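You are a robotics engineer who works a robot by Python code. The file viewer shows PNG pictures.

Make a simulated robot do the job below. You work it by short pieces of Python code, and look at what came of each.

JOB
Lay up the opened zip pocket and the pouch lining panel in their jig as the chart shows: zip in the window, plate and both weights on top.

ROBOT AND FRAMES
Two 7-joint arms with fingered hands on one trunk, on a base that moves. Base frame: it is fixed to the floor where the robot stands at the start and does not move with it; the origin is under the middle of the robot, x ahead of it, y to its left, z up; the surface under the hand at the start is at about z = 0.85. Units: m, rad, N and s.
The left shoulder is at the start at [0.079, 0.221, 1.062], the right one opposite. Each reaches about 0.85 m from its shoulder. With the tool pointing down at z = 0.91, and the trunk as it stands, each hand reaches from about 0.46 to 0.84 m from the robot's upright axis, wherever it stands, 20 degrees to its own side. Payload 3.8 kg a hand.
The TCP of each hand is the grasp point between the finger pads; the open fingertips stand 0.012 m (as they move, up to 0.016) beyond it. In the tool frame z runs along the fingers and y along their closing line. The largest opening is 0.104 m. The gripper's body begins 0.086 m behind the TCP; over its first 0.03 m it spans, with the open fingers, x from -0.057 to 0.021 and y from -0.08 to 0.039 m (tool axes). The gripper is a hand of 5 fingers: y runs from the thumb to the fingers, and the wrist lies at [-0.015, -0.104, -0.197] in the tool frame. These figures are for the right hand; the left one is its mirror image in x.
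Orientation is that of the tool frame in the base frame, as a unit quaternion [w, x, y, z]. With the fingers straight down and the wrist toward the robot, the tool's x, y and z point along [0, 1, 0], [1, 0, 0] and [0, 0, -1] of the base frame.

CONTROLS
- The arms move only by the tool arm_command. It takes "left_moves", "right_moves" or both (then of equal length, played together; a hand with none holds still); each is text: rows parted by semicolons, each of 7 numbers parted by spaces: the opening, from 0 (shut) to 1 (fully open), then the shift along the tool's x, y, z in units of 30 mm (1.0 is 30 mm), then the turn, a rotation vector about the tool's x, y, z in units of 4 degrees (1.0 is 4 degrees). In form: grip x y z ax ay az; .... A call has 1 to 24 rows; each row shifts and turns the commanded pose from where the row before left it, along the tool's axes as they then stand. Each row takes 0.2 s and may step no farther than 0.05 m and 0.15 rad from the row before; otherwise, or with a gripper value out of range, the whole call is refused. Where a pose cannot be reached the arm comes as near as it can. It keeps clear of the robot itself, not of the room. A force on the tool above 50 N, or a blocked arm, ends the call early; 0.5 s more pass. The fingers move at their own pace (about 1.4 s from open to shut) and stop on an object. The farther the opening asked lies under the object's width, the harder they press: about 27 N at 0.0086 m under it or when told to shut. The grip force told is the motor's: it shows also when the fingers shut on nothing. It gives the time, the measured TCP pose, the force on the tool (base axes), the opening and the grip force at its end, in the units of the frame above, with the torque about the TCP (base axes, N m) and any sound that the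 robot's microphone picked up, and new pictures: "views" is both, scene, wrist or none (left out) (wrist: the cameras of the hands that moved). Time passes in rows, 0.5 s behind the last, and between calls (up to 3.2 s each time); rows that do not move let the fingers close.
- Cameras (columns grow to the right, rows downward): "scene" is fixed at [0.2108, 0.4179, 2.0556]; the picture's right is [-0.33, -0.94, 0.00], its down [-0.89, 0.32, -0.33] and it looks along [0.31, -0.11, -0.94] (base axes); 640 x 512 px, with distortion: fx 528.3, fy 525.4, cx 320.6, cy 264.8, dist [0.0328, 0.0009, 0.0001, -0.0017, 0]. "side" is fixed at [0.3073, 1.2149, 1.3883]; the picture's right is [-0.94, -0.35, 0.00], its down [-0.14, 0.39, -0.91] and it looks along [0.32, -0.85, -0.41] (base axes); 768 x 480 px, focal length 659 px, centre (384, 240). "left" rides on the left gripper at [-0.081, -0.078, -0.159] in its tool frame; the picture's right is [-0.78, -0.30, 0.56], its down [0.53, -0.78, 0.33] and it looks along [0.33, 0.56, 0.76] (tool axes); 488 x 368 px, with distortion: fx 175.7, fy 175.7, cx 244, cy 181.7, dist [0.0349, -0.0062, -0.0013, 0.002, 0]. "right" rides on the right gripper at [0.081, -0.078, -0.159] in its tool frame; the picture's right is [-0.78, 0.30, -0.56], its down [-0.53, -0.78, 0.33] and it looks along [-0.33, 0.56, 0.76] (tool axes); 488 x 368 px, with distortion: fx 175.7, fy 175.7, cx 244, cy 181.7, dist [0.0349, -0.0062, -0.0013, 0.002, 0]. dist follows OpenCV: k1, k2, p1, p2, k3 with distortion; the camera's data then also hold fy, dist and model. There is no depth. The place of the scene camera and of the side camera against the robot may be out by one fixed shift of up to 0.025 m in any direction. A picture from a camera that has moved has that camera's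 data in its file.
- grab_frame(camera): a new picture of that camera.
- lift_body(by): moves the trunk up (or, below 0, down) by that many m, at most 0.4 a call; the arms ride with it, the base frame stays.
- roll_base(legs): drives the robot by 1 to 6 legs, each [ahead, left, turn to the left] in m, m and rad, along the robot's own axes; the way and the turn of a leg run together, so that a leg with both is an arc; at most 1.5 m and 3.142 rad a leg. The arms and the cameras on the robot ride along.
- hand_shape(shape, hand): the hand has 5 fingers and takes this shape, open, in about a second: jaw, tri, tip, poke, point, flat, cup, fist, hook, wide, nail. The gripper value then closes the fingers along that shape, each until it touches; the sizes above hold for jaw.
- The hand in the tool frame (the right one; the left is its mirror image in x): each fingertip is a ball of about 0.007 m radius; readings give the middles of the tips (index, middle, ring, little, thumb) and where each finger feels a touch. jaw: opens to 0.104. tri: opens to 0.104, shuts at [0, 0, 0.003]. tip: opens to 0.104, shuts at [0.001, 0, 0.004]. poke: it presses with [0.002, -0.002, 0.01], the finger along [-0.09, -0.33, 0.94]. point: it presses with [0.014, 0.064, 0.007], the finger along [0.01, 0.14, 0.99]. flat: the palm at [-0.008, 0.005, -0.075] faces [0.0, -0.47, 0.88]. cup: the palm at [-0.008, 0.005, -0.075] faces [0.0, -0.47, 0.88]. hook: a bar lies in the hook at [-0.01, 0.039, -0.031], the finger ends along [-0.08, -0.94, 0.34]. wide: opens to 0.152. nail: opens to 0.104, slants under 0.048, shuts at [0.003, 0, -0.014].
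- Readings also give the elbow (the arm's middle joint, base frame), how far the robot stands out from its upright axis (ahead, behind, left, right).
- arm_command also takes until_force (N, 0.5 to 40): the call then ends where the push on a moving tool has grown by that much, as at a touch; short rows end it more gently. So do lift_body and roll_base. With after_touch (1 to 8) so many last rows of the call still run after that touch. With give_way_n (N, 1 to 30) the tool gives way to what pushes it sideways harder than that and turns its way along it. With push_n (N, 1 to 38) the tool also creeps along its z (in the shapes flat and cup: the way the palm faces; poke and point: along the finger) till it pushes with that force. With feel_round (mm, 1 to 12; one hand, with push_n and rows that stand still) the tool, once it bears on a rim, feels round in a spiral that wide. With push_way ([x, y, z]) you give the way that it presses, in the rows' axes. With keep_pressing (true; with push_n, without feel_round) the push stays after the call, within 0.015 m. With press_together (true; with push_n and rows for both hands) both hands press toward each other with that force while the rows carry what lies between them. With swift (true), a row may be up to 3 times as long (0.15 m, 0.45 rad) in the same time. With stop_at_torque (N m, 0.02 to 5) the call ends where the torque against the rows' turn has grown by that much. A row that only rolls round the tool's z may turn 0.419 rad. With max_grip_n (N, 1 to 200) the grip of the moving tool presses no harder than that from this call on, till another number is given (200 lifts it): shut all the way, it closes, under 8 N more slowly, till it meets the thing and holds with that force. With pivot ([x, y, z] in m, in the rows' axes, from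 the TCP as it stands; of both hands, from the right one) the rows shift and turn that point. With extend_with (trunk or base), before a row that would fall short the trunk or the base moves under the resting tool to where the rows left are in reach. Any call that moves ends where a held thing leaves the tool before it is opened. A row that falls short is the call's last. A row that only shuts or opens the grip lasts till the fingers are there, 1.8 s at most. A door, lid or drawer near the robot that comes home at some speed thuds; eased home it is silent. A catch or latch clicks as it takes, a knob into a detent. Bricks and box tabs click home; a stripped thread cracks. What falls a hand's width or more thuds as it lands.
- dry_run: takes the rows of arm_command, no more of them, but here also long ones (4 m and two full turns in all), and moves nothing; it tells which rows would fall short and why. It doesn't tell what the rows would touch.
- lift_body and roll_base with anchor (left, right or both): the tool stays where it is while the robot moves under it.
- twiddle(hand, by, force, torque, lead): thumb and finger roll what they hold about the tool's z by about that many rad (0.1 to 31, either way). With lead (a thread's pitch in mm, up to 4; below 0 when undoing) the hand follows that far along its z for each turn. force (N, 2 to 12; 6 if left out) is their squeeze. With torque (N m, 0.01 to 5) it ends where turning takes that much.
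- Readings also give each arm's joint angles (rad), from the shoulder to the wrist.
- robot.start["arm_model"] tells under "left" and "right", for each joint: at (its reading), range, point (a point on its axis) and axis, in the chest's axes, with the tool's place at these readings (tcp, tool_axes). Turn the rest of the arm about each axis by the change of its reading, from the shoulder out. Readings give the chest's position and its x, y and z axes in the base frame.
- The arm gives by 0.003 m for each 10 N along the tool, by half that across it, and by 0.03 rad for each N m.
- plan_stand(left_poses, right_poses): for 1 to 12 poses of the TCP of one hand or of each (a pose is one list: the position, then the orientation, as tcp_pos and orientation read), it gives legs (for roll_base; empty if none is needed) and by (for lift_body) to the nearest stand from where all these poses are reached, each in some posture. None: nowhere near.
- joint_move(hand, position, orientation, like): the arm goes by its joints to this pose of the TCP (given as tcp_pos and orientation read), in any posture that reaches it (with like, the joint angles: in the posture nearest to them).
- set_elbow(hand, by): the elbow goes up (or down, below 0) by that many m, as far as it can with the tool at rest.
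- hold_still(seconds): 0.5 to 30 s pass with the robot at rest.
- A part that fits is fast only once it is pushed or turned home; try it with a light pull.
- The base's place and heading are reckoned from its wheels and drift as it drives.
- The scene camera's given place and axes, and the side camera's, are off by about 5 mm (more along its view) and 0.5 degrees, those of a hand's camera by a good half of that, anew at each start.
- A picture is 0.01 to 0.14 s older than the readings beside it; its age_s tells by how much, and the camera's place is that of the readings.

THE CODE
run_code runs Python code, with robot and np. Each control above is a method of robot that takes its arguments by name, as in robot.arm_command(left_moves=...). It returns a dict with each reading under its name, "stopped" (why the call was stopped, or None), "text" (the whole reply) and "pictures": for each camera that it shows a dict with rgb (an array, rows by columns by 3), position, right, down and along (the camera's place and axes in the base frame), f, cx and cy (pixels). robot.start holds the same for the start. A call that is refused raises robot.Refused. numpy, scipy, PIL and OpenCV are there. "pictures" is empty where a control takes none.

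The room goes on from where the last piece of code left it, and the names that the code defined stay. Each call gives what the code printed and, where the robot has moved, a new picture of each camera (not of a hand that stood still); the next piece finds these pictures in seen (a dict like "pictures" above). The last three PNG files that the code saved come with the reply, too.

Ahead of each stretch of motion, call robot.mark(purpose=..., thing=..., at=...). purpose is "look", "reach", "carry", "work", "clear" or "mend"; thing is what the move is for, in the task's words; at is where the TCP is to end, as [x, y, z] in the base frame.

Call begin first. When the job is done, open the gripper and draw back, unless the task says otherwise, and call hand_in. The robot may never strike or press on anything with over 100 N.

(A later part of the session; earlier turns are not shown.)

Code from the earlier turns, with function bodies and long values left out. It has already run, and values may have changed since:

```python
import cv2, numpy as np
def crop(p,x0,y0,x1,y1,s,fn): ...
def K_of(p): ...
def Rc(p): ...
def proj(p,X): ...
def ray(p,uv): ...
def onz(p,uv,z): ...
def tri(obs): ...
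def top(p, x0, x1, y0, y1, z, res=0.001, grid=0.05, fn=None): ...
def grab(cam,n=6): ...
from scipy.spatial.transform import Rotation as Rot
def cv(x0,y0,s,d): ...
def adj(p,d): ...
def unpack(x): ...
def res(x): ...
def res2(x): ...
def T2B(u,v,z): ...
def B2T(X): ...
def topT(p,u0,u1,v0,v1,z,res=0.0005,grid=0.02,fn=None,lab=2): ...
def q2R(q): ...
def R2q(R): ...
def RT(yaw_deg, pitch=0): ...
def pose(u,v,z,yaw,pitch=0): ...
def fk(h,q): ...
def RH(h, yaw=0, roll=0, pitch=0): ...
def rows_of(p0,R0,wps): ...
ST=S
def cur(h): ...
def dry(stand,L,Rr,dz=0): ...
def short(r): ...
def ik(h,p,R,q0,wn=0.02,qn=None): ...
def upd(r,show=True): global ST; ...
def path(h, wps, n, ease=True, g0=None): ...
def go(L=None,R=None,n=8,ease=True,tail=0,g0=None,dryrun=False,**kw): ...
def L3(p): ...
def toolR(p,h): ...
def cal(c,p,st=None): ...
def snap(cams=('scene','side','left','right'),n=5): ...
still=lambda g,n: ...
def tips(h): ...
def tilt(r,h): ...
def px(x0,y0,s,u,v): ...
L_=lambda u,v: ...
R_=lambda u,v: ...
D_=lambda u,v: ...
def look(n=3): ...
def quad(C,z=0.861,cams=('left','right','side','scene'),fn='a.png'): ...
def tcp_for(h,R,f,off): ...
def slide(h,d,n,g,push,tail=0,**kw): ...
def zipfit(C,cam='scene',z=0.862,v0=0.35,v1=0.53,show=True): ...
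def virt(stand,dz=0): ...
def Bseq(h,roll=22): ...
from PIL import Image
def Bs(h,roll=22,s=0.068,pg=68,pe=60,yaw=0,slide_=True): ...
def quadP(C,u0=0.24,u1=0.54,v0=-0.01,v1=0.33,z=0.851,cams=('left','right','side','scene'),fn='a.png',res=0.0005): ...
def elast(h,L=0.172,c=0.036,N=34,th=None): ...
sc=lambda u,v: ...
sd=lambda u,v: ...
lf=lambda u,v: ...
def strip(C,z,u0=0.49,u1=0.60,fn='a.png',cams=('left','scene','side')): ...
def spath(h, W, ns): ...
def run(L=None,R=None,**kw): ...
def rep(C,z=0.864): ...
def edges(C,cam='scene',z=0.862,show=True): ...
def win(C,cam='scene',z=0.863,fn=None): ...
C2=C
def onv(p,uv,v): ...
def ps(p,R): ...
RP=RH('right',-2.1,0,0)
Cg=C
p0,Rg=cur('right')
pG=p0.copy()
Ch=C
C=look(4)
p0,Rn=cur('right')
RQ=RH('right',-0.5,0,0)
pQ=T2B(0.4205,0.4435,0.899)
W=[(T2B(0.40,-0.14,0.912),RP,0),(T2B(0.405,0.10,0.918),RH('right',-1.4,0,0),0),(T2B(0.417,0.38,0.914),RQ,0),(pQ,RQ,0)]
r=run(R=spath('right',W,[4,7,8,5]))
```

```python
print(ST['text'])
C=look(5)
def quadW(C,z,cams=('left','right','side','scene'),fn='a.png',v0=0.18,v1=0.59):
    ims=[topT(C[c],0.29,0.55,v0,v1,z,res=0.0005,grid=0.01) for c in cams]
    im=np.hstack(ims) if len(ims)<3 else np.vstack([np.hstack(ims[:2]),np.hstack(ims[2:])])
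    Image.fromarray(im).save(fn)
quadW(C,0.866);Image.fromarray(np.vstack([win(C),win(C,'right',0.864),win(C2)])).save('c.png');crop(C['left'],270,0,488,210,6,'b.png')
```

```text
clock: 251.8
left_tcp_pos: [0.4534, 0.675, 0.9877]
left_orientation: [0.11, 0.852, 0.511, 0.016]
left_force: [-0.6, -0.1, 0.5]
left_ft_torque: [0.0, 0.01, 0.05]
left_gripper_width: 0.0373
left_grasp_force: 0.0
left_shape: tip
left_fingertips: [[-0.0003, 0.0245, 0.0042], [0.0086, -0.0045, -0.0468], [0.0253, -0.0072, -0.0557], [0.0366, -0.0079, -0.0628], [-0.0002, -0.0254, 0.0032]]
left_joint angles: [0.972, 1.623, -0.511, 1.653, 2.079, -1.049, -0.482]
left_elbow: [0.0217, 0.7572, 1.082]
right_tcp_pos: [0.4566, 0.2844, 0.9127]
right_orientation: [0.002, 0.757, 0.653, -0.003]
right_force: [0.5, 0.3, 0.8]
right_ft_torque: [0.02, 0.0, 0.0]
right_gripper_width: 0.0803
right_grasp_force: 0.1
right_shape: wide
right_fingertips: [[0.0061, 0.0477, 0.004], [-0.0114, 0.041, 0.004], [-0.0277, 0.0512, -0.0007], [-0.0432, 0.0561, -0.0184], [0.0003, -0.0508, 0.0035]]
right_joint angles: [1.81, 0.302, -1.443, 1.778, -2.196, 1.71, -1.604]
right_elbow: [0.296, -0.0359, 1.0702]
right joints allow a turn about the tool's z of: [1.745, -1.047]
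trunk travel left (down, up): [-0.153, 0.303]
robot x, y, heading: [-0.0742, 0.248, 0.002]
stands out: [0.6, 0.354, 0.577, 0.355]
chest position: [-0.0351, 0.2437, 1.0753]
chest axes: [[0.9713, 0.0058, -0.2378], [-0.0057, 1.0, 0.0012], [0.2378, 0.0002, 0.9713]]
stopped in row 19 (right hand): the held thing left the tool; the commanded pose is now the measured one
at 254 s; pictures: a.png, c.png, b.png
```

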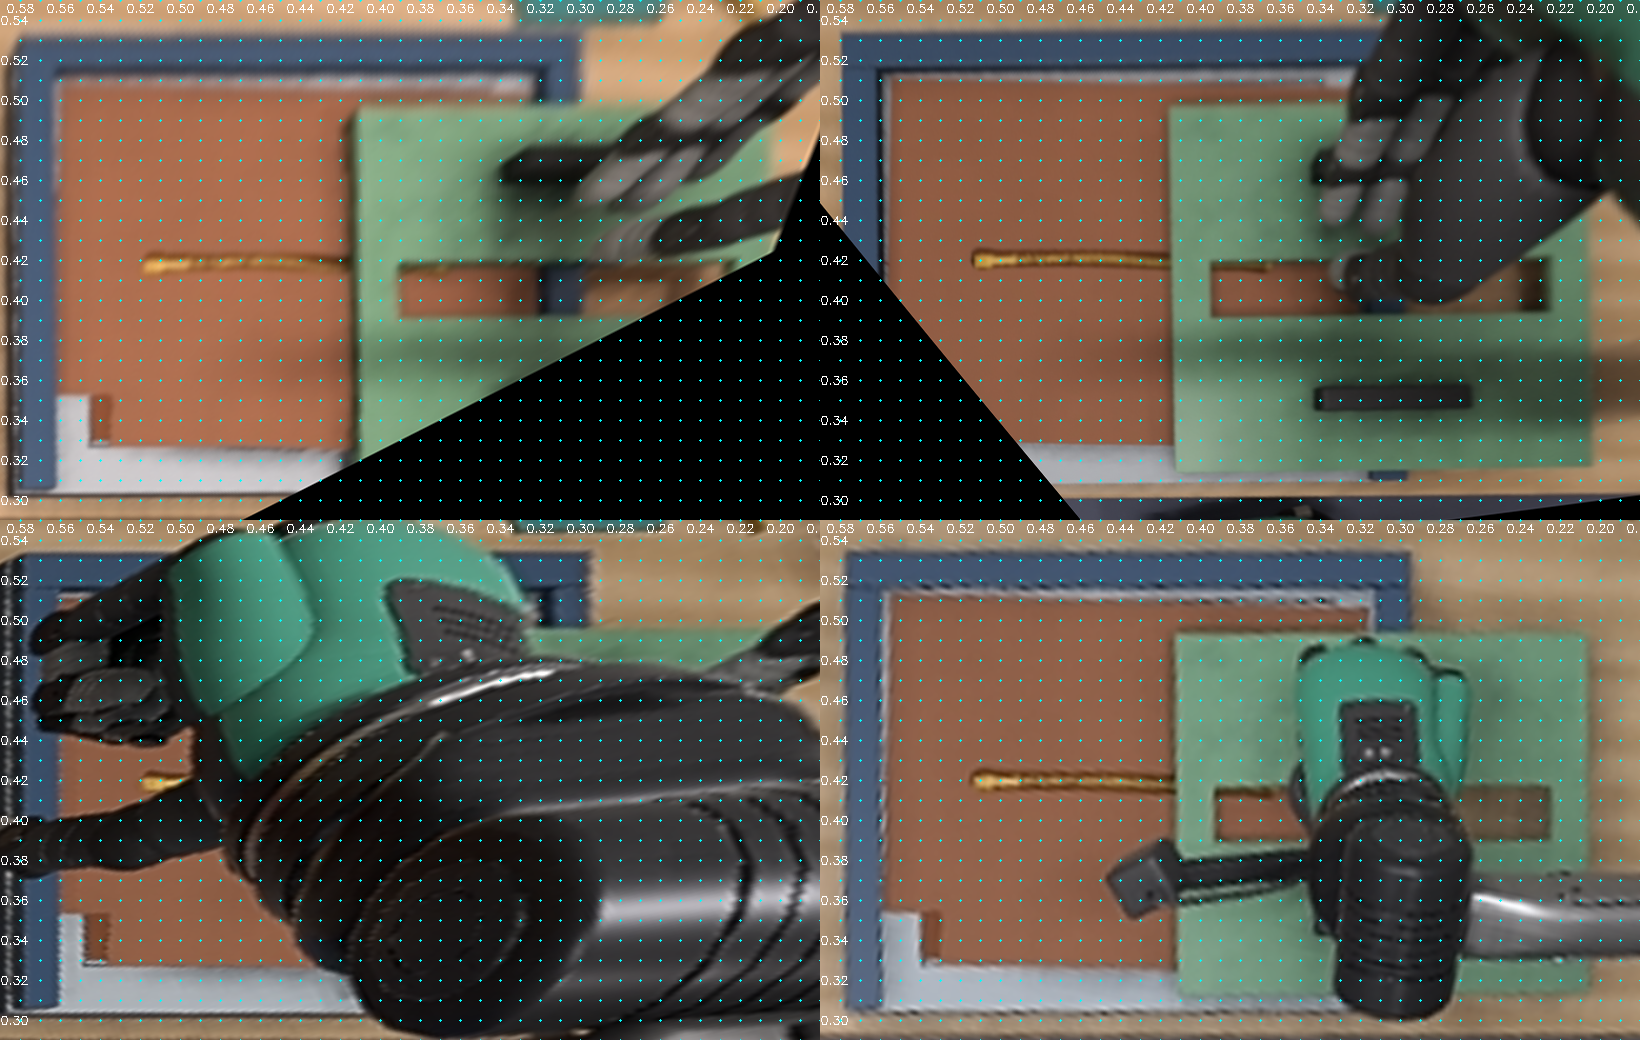

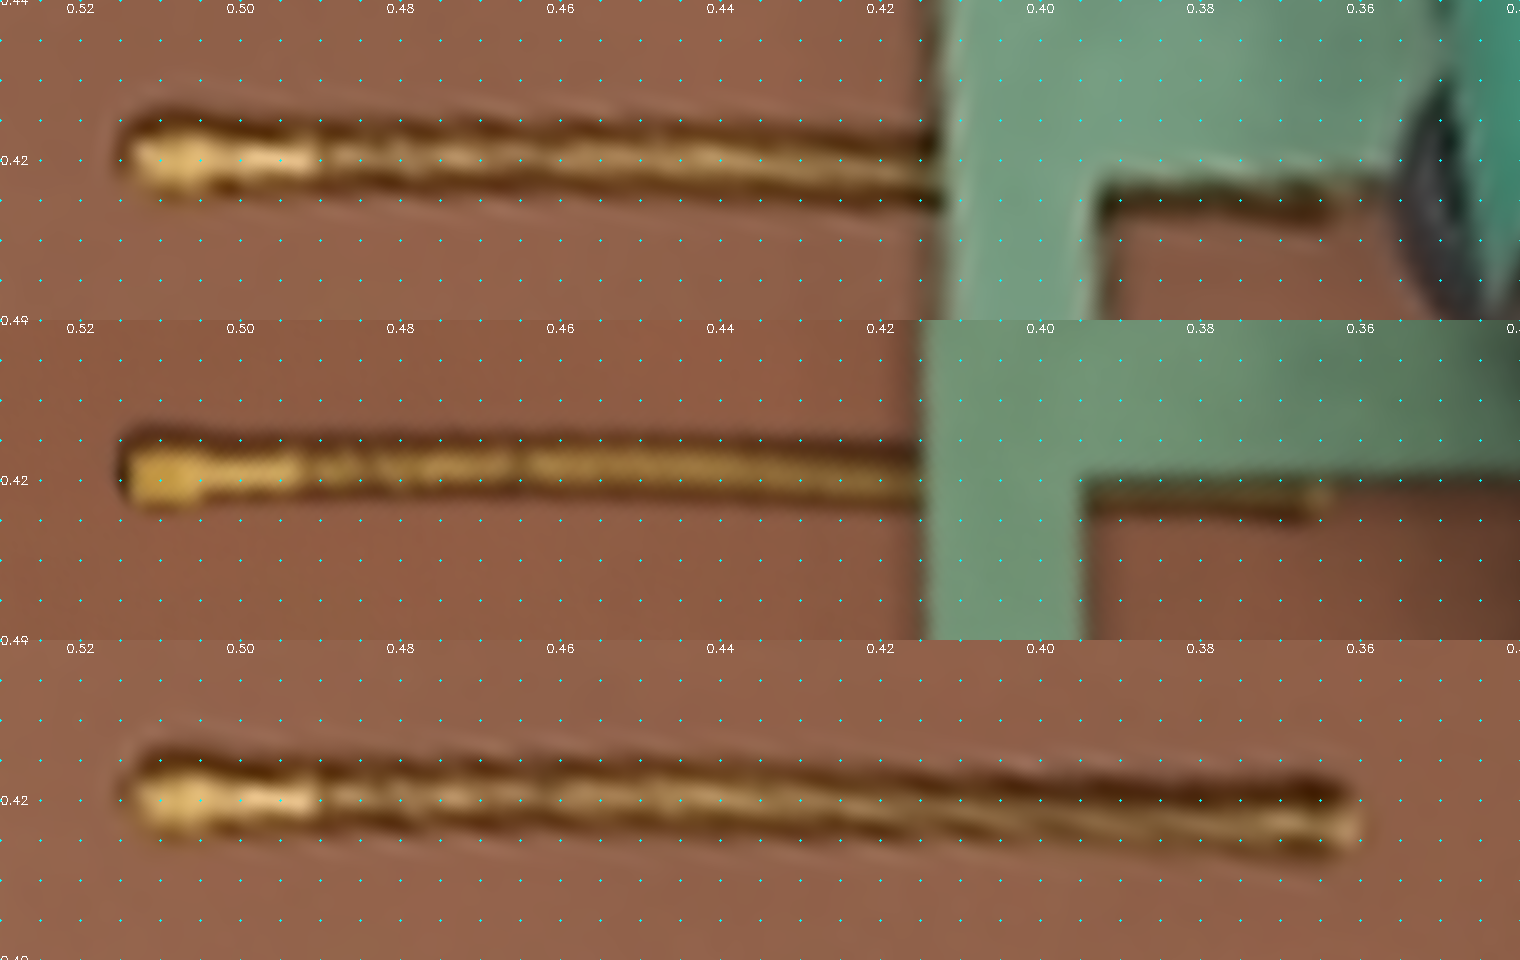

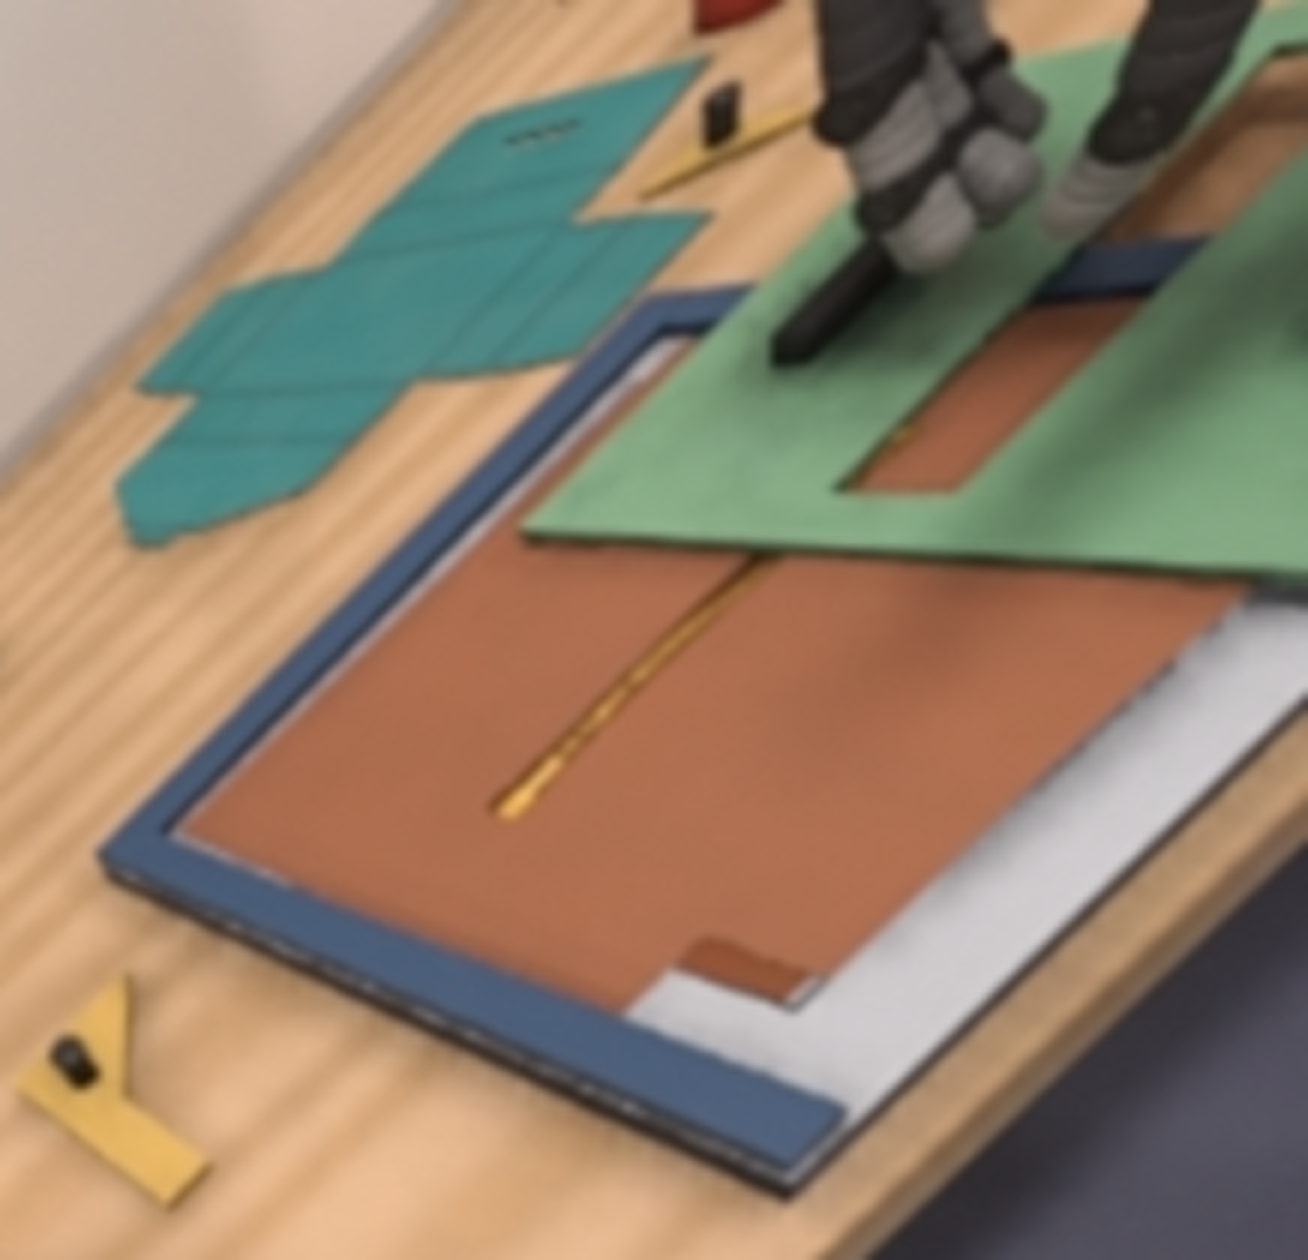

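```python
Image.fromarray(topT(C['right'],0.30,0.52,0.19,0.44,0.870,res=0.00025,grid=0.01)).save('a.png')
Image.fromarray(topT(C['scene'],0.30,0.52,0.19,0.44,0.870,res=0.00025,grid=0.01)).save('b.png')
Image.fromarray(topT(C['left'],0.30,0.52,0.19,0.44,0.870,res=0.00025,grid=0.01)).save('c.png')
print(B2T(C['right']['position']),B2T(C['left']['position']))
```

```text
[0.3409256  0.42553741 1.07323584] [0.23356325 0.70579704 1.13118403]
at 254 s; pictures: a.png, b.png, c.png
```

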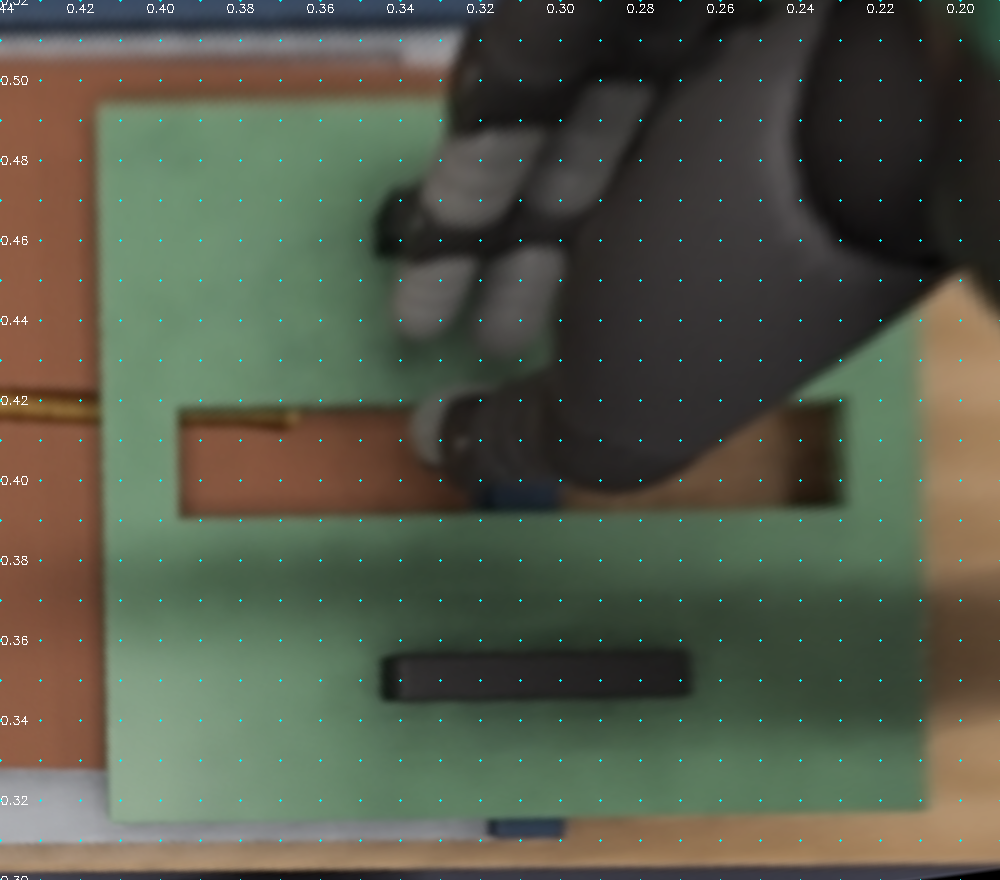

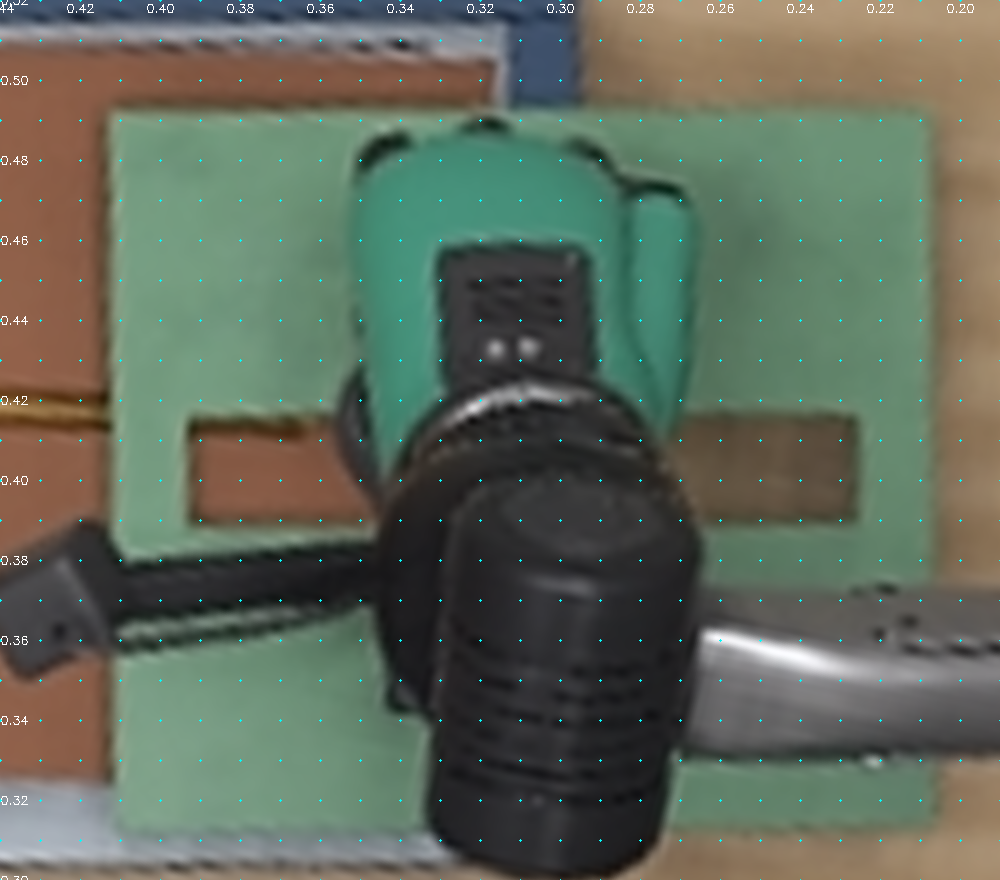

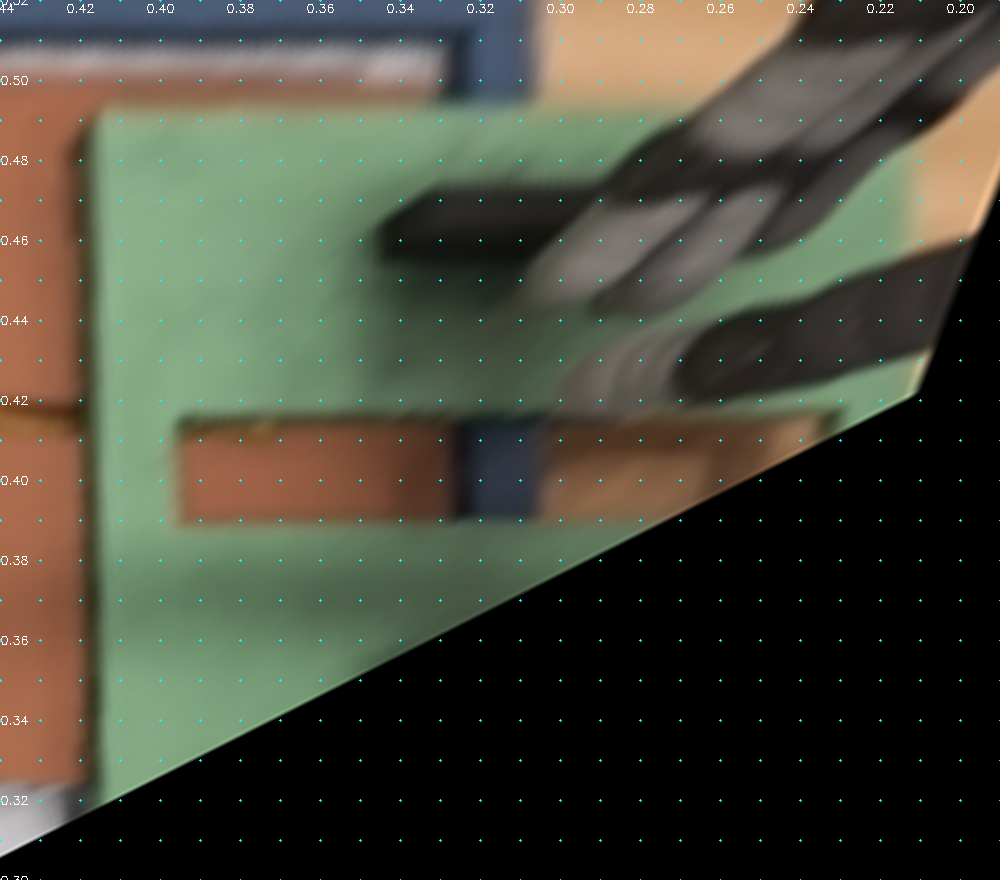

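```python
RP2=RH('right',0.8,0,2.0);pP=T2B(0.4058,0.3145,0.877)
robot.mark(purpose="mend",thing="window plate",at=[float(x) for x in pP])
p,R=cur('right')
W=[(pP+T2B(0.002,0.006,0.033),RP2,0.95),(pP+[0,0,0.02],RP2,0.95),(pP+[0,0,0.006],RP2,0.91)]
r=run(R=spath('right',W,[4,2,3]))
if r:
    print(ST['right_fingertips'],tips('right'))
    r=upd(robot.arm_command(right_moves=still(0.90,8),push_n=4));print(tilt(r,'right'));print(ST['right_fingertips'],tips('right'))
    C=look(3);Image.fromarray(topT(C['right'],0.30,0.52,0.19,0.44,0.871,res=0.00025,grid=0.01)).save('a.png');crop(C['right'],130,120,330,350,5,'b.png');crop(C['left'],340,0,488,130,9,'c.png')
```

```text
stopped: None t 256.6
  left T [0.3603 0.7306 0.9878] F [-0.2, 0.6, -0.1] w 0.0373 g 0.1 q [0.974, 1.623, -0.511, 1.653, 2.079, -1.051, -0.482]
  right T [0.405  0.3157 0.8836] F [0.3, -0.8, -0.5] w 0.1408 g 0.1 q [1.766, 0.419, -1.494, 1.932, -2.265, 1.667, -1.567]
[[0.0055, 0.076, -0.0085], [-0.011, 0.0766, -0.0071], [-0.0267, 0.0767, -0.011], [-0.0435, 0.0716, -0.0305], [-0.0007, -0.0768, -0.0089]] [[0.4806 0.3224 0.8946]
 [0.4815 0.3059 0.8932]
 [0.4817 0.2902 0.8972]
 [0.4763 0.2733 0.9165]
 [0.328  0.3138 0.89  ]]
stopped: None t 258.9
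  left T [0.3602 0.7306 0.9877] F [0.3, -0.1, 0.0] w 0.0373 g 0.0 q [0.972, 1.623, -0.511, 1.653, 2.079, -1.049, -0.482]
  right T [0.4072 0.3156 0.8713] F [0.4, -0.4, 3.6] w 0.1394 g 0.1 q [1.749, 0.421, -1.511, 1.925, -2.283, 1.648, -1.562]
pitch 1.39 roll -0.16 F [-0.4  0.5 -3.6] Tx 0.19 Ty 0.01 w 0.139 z 0.8713 touch [None, None, None, None, [-0.0007, -0.0687, -0.0113]]
[[0.0056, 0.0748, -0.0078], [-0.011, 0.0766, -0.0071], [-0.0274, 0.0766, -0.0096], [-0.0435, 0.0716, -0.0305], [-0.0007, -0.0768, -0.0089]] [[0.4816 0.3224 0.8809]
 [0.4837 0.3059 0.8803]
 [0.4839 0.2895 0.8828]
 [0.4787 0.2733 0.9037]
 [0.3302 0.3137 0.8783]]
at 259 s; pictures: scene, right, side, a.png, b.png, c.png
```

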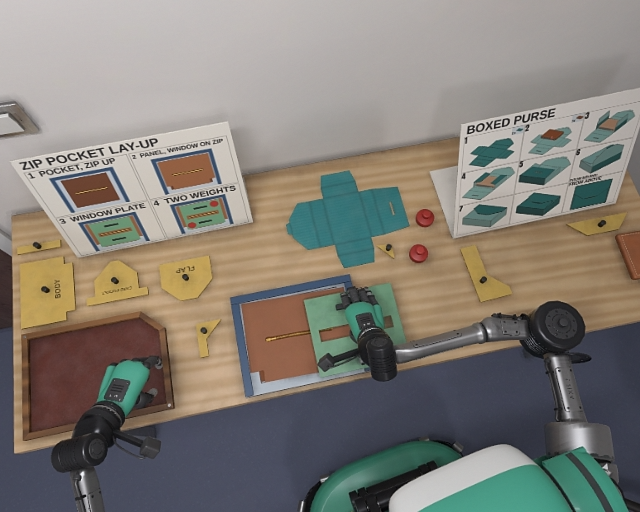

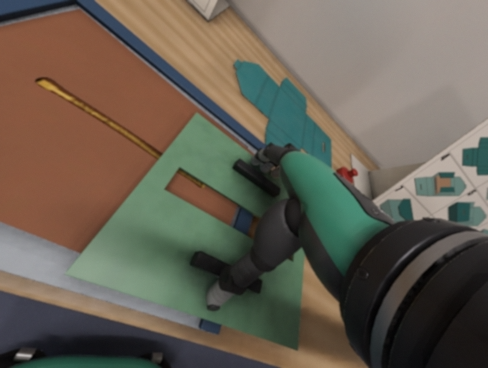

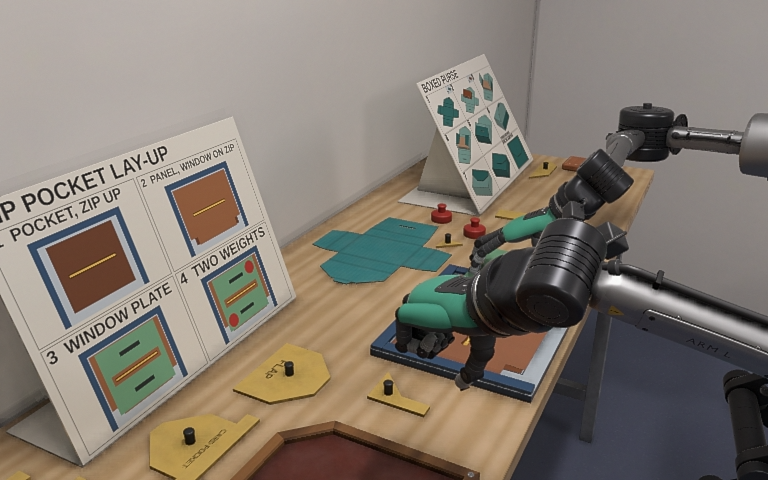

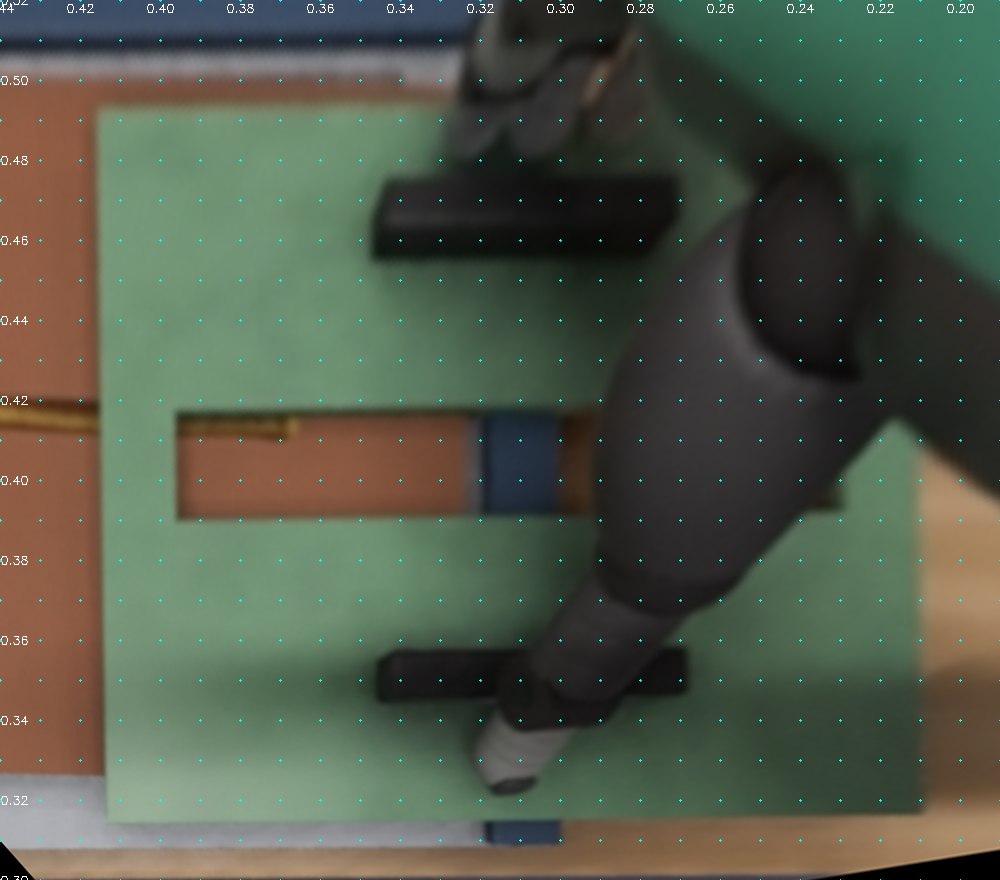

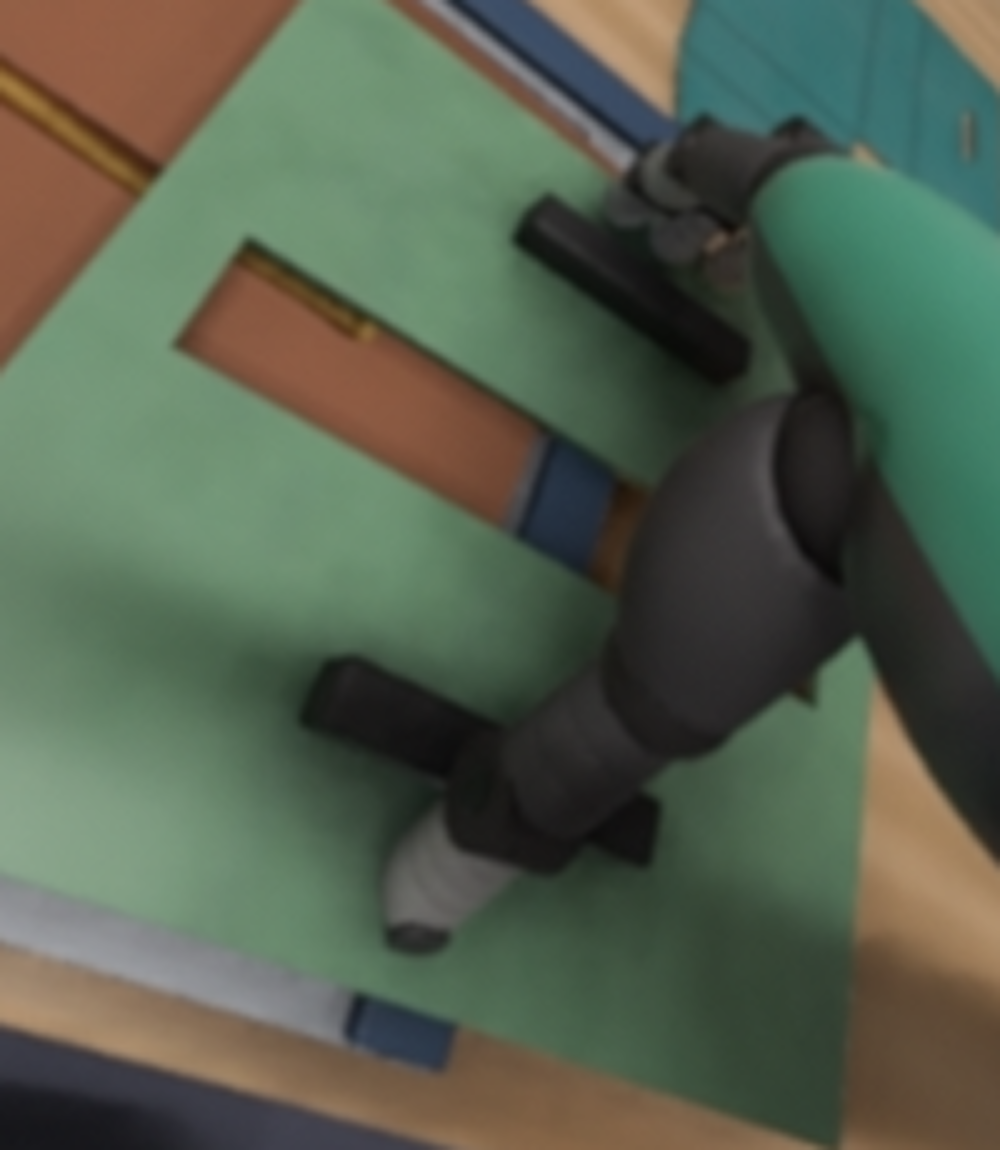

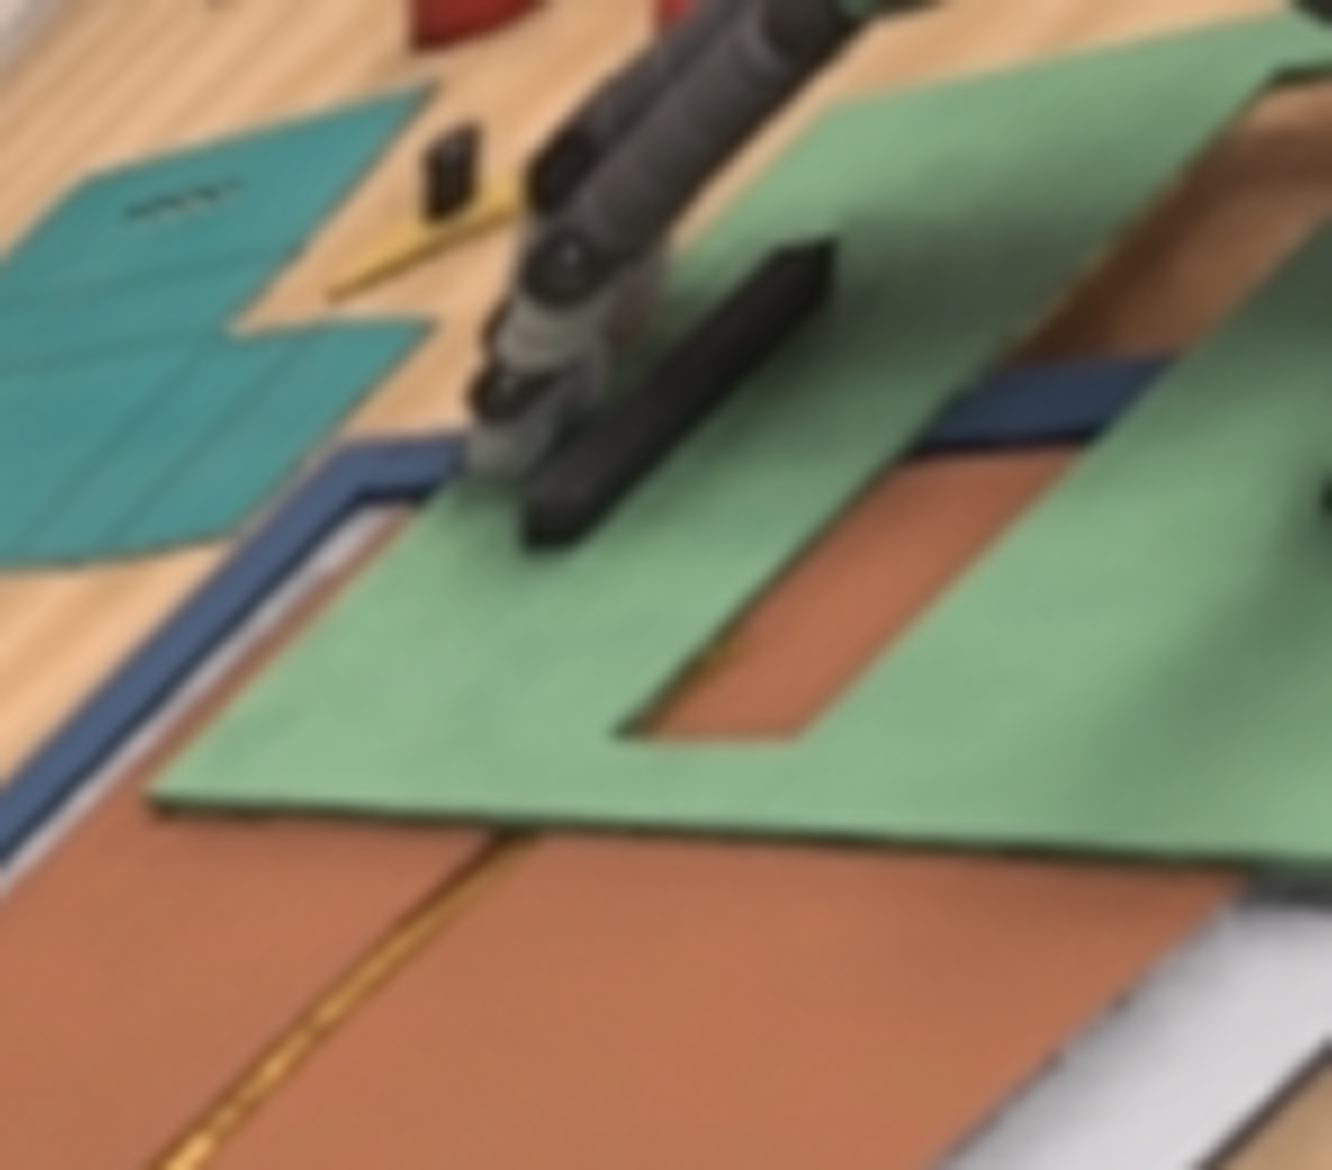

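```python
r=upd(robot.arm_command(right_moves='0.86 0 -0.05 -0.05 0 0 0; 0.82 0 0 -0.05 0 0 0; 0.0 0 0 0 0 0 0; 0.0 0 0 0 0 0 0; 0.0 0 0 0 0 0 0',push_n=5,max_grip_n=24))
print(tilt(r,'right'));print(ST['right_fingertips'],tips('right'))
C=look(3);Image.fromarray(topT(C['right'],0.30,0.52,0.19,0.44,0.871,res=0.00025,grid=0.01)).save('a.png');crop(C['right'],130,120,330,350,5,'b.png');crop(C['left'],340,0,488,130,9,'c.png')
```

```text
stopped: None t 260.6
  left T [0.3596 0.7299 0.9874] F [0.5, 0.5, -0.2] w 0.0373 g 0.1 q [0.972, 1.623, -0.511, 1.653, 2.079, -1.049, -0.482]
  right T [0.4058 0.3159 0.8775] F [0.4, 0.2, 9.5] w 0.1216 g 16.0 q [1.756, 0.422, -1.503, 1.93, -2.272, 1.655, -1.564]
pitch 1.30 roll -0.09 F [ 0.2  0.6 -9.5] Tx 0.30 Ty -0.00 w 0.122 z 0.8775 touch [[0.007, 0.061, -0.0067], [-0.0102, 0.0698, 0.0061], [-0.027, 0.0602, -0.0041], None, [-0.0002, -0.0669, -0.0039]]
[[0.0056, 0.0663, -0.0025], [-0.0114, 0.067, -0.0009], [-0.0273, 0.066, -0.003], [-0.0431, 0.0585, -0.0211], [-0.0005, -0.0679, -0.0035]] [[0.4719 0.3225 0.8815]
 [0.473  0.3055 0.8799]
 [0.4722 0.2896 0.882 ]
 [0.4645 0.2737 0.9   ]
 [0.3379 0.3143 0.8795]]
at 261 s; pictures: scene, right, side, a.png, b.png, c.png
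```

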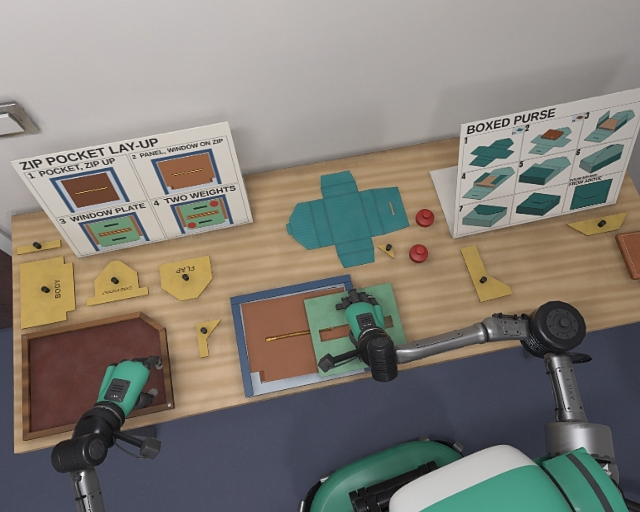

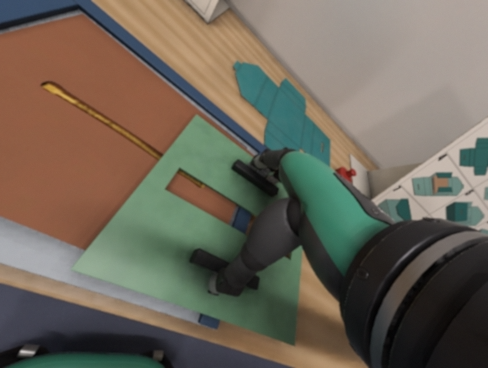

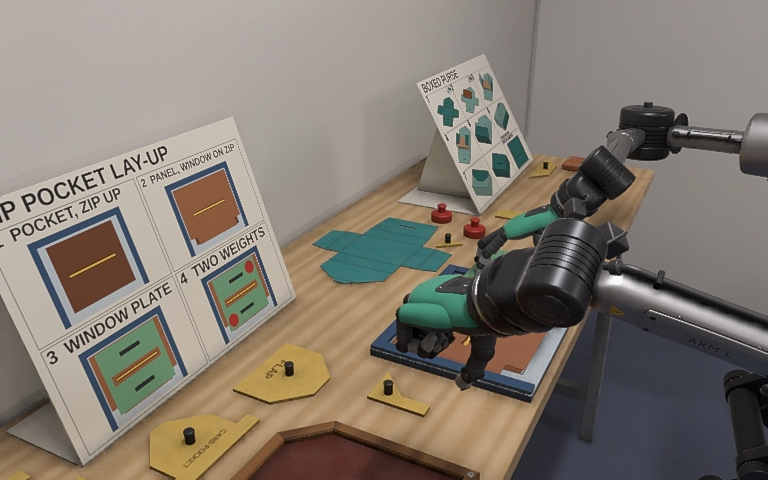

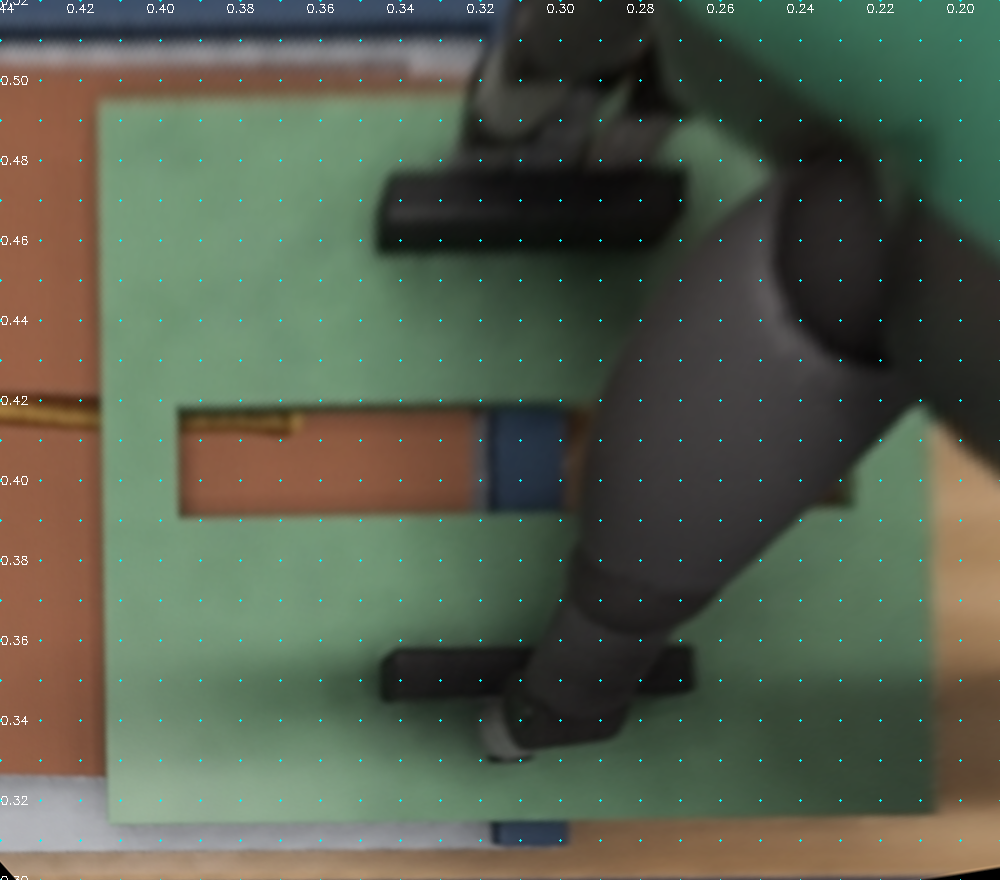

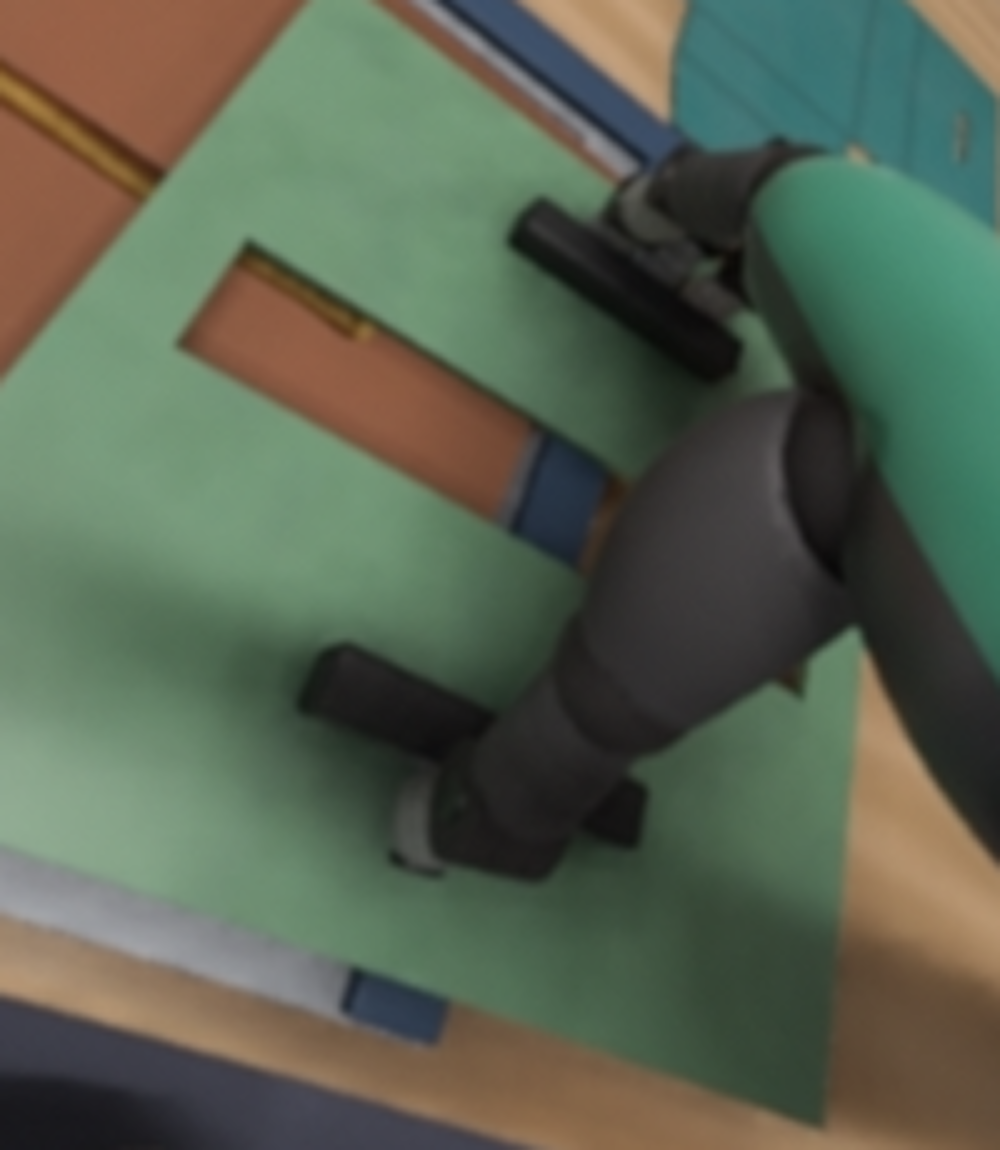

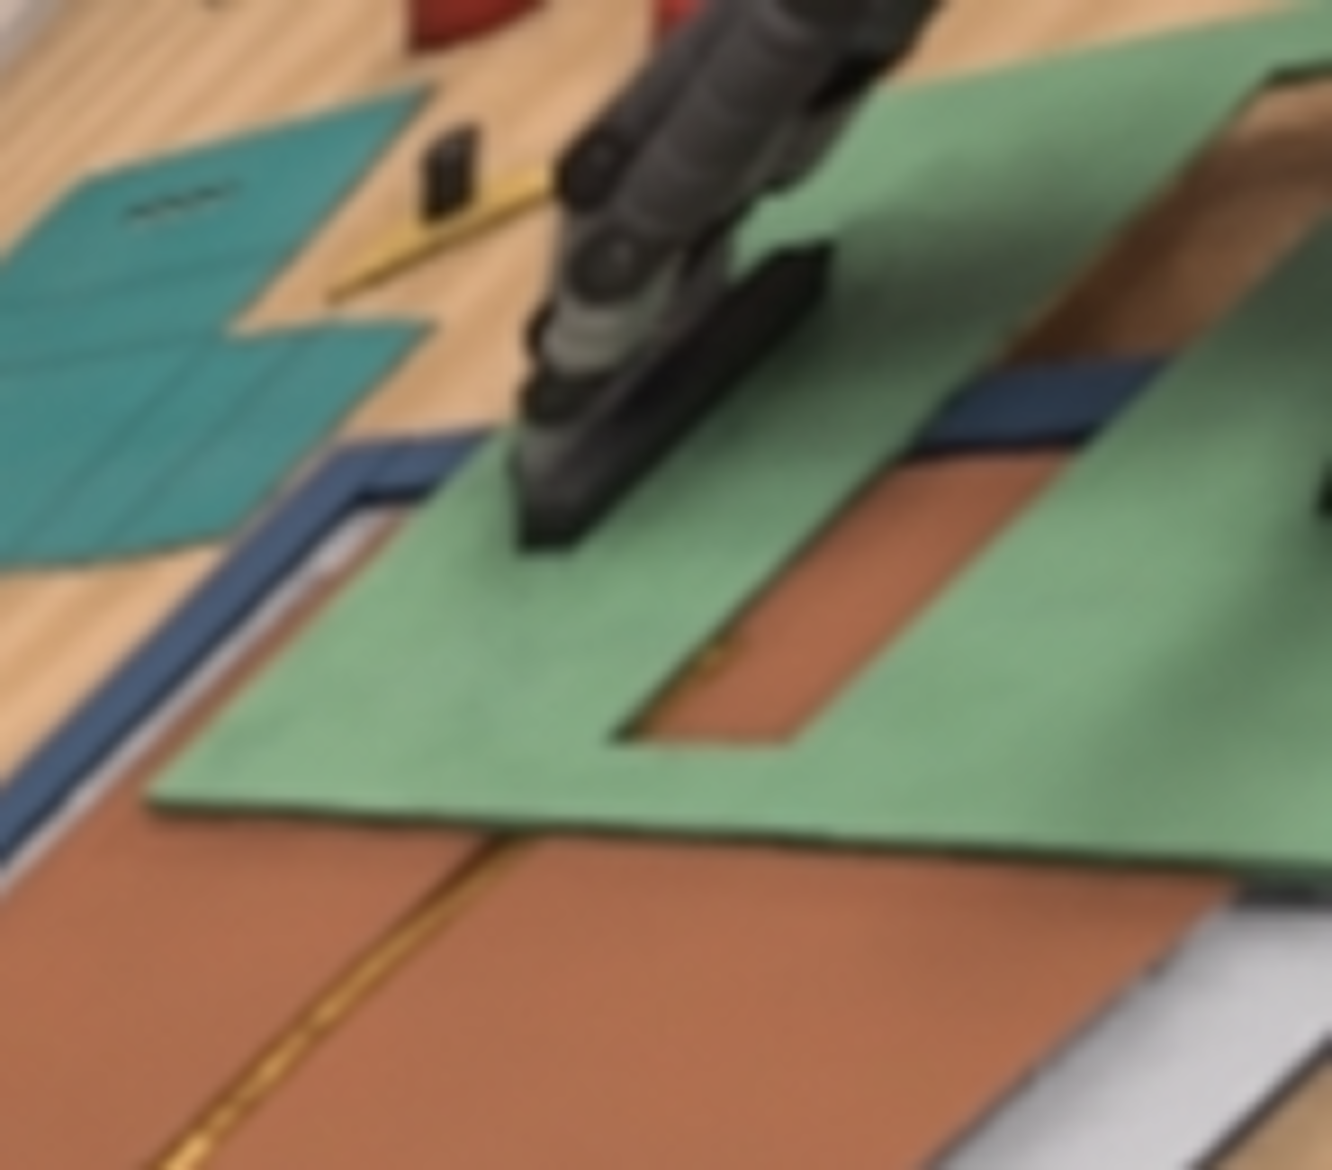

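```python
p0,Rg=cur('right');pG=p0.copy();Cg=C
RQ=Rot.from_rotvec([0,0,np.radians(-1.0)]).as_matrix()@Rg
pQ=T2B(0.4208,0.4436,0.8895)
W=[(p0,Rg,0),(p0+[0,0,0.011],Rg,0),(T2B(0.409,0.34,0.893),Rg,0),(T2B(0.419,0.425,0.892),RQ,0),(pQ,RQ,0)]
robot.mark(purpose="carry",thing="window plate",at=[float(x) for x in T2B(0.4208,0.4436,0.875)])
r=run(R=spath('right',W,[2,3,3,5,3]))
if r:
    print(tilt(r,'right'));print(ST['right_fingertips']);C=look(3)
    zt=0.8725+cur('right')[0][2]-pG[2];print(zt)
    quad(C,zt,cams=('right','scene'));quad(C,0.863,cams=('right','left'),fn='b.png');crop(C['right'],60,100,330,360,5,'c.png')
```

```text
stopped: None t 264.3
  left T [0.3605 0.7308 0.9862] F [1.0, 0.7, 0.0] w 0.0373 g 0.0 q [0.974, 1.623, -0.511, 1.653, 2.079, -1.051, -0.482]
  right T [0.4198 0.4441 0.8851] F [-0.9, -0.5, -2.1] w 0.1156 g 24.1 q [1.799, -0.024, -1.52, 1.431, -2.269, 1.621, -1.58]
pitch 1.78 roll 0.12 F [-0.6 -0.9  2.1] Tx -0.02 Ty 0.00 w 0.116 z 0.8851 touch [[0.0063, 0.0619, -0.0062], [-0.0112, 0.0619, -0.0019], [-0.0269, 0.0628, -0.004], None, [-0.0001, -0.0603, -0.0065]]
[[0.0057, 0.0676, -0.003], [-0.0117, 0.0672, -0.0005], [-0.0273, 0.066, -0.003], [-0.0428, 0.0573, -0.0193], [0.0005, -0.0655, -0.001]]
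0.8801000000000001
at 264 s; pictures: scene, right, side, a.png, b.png, c.png
```

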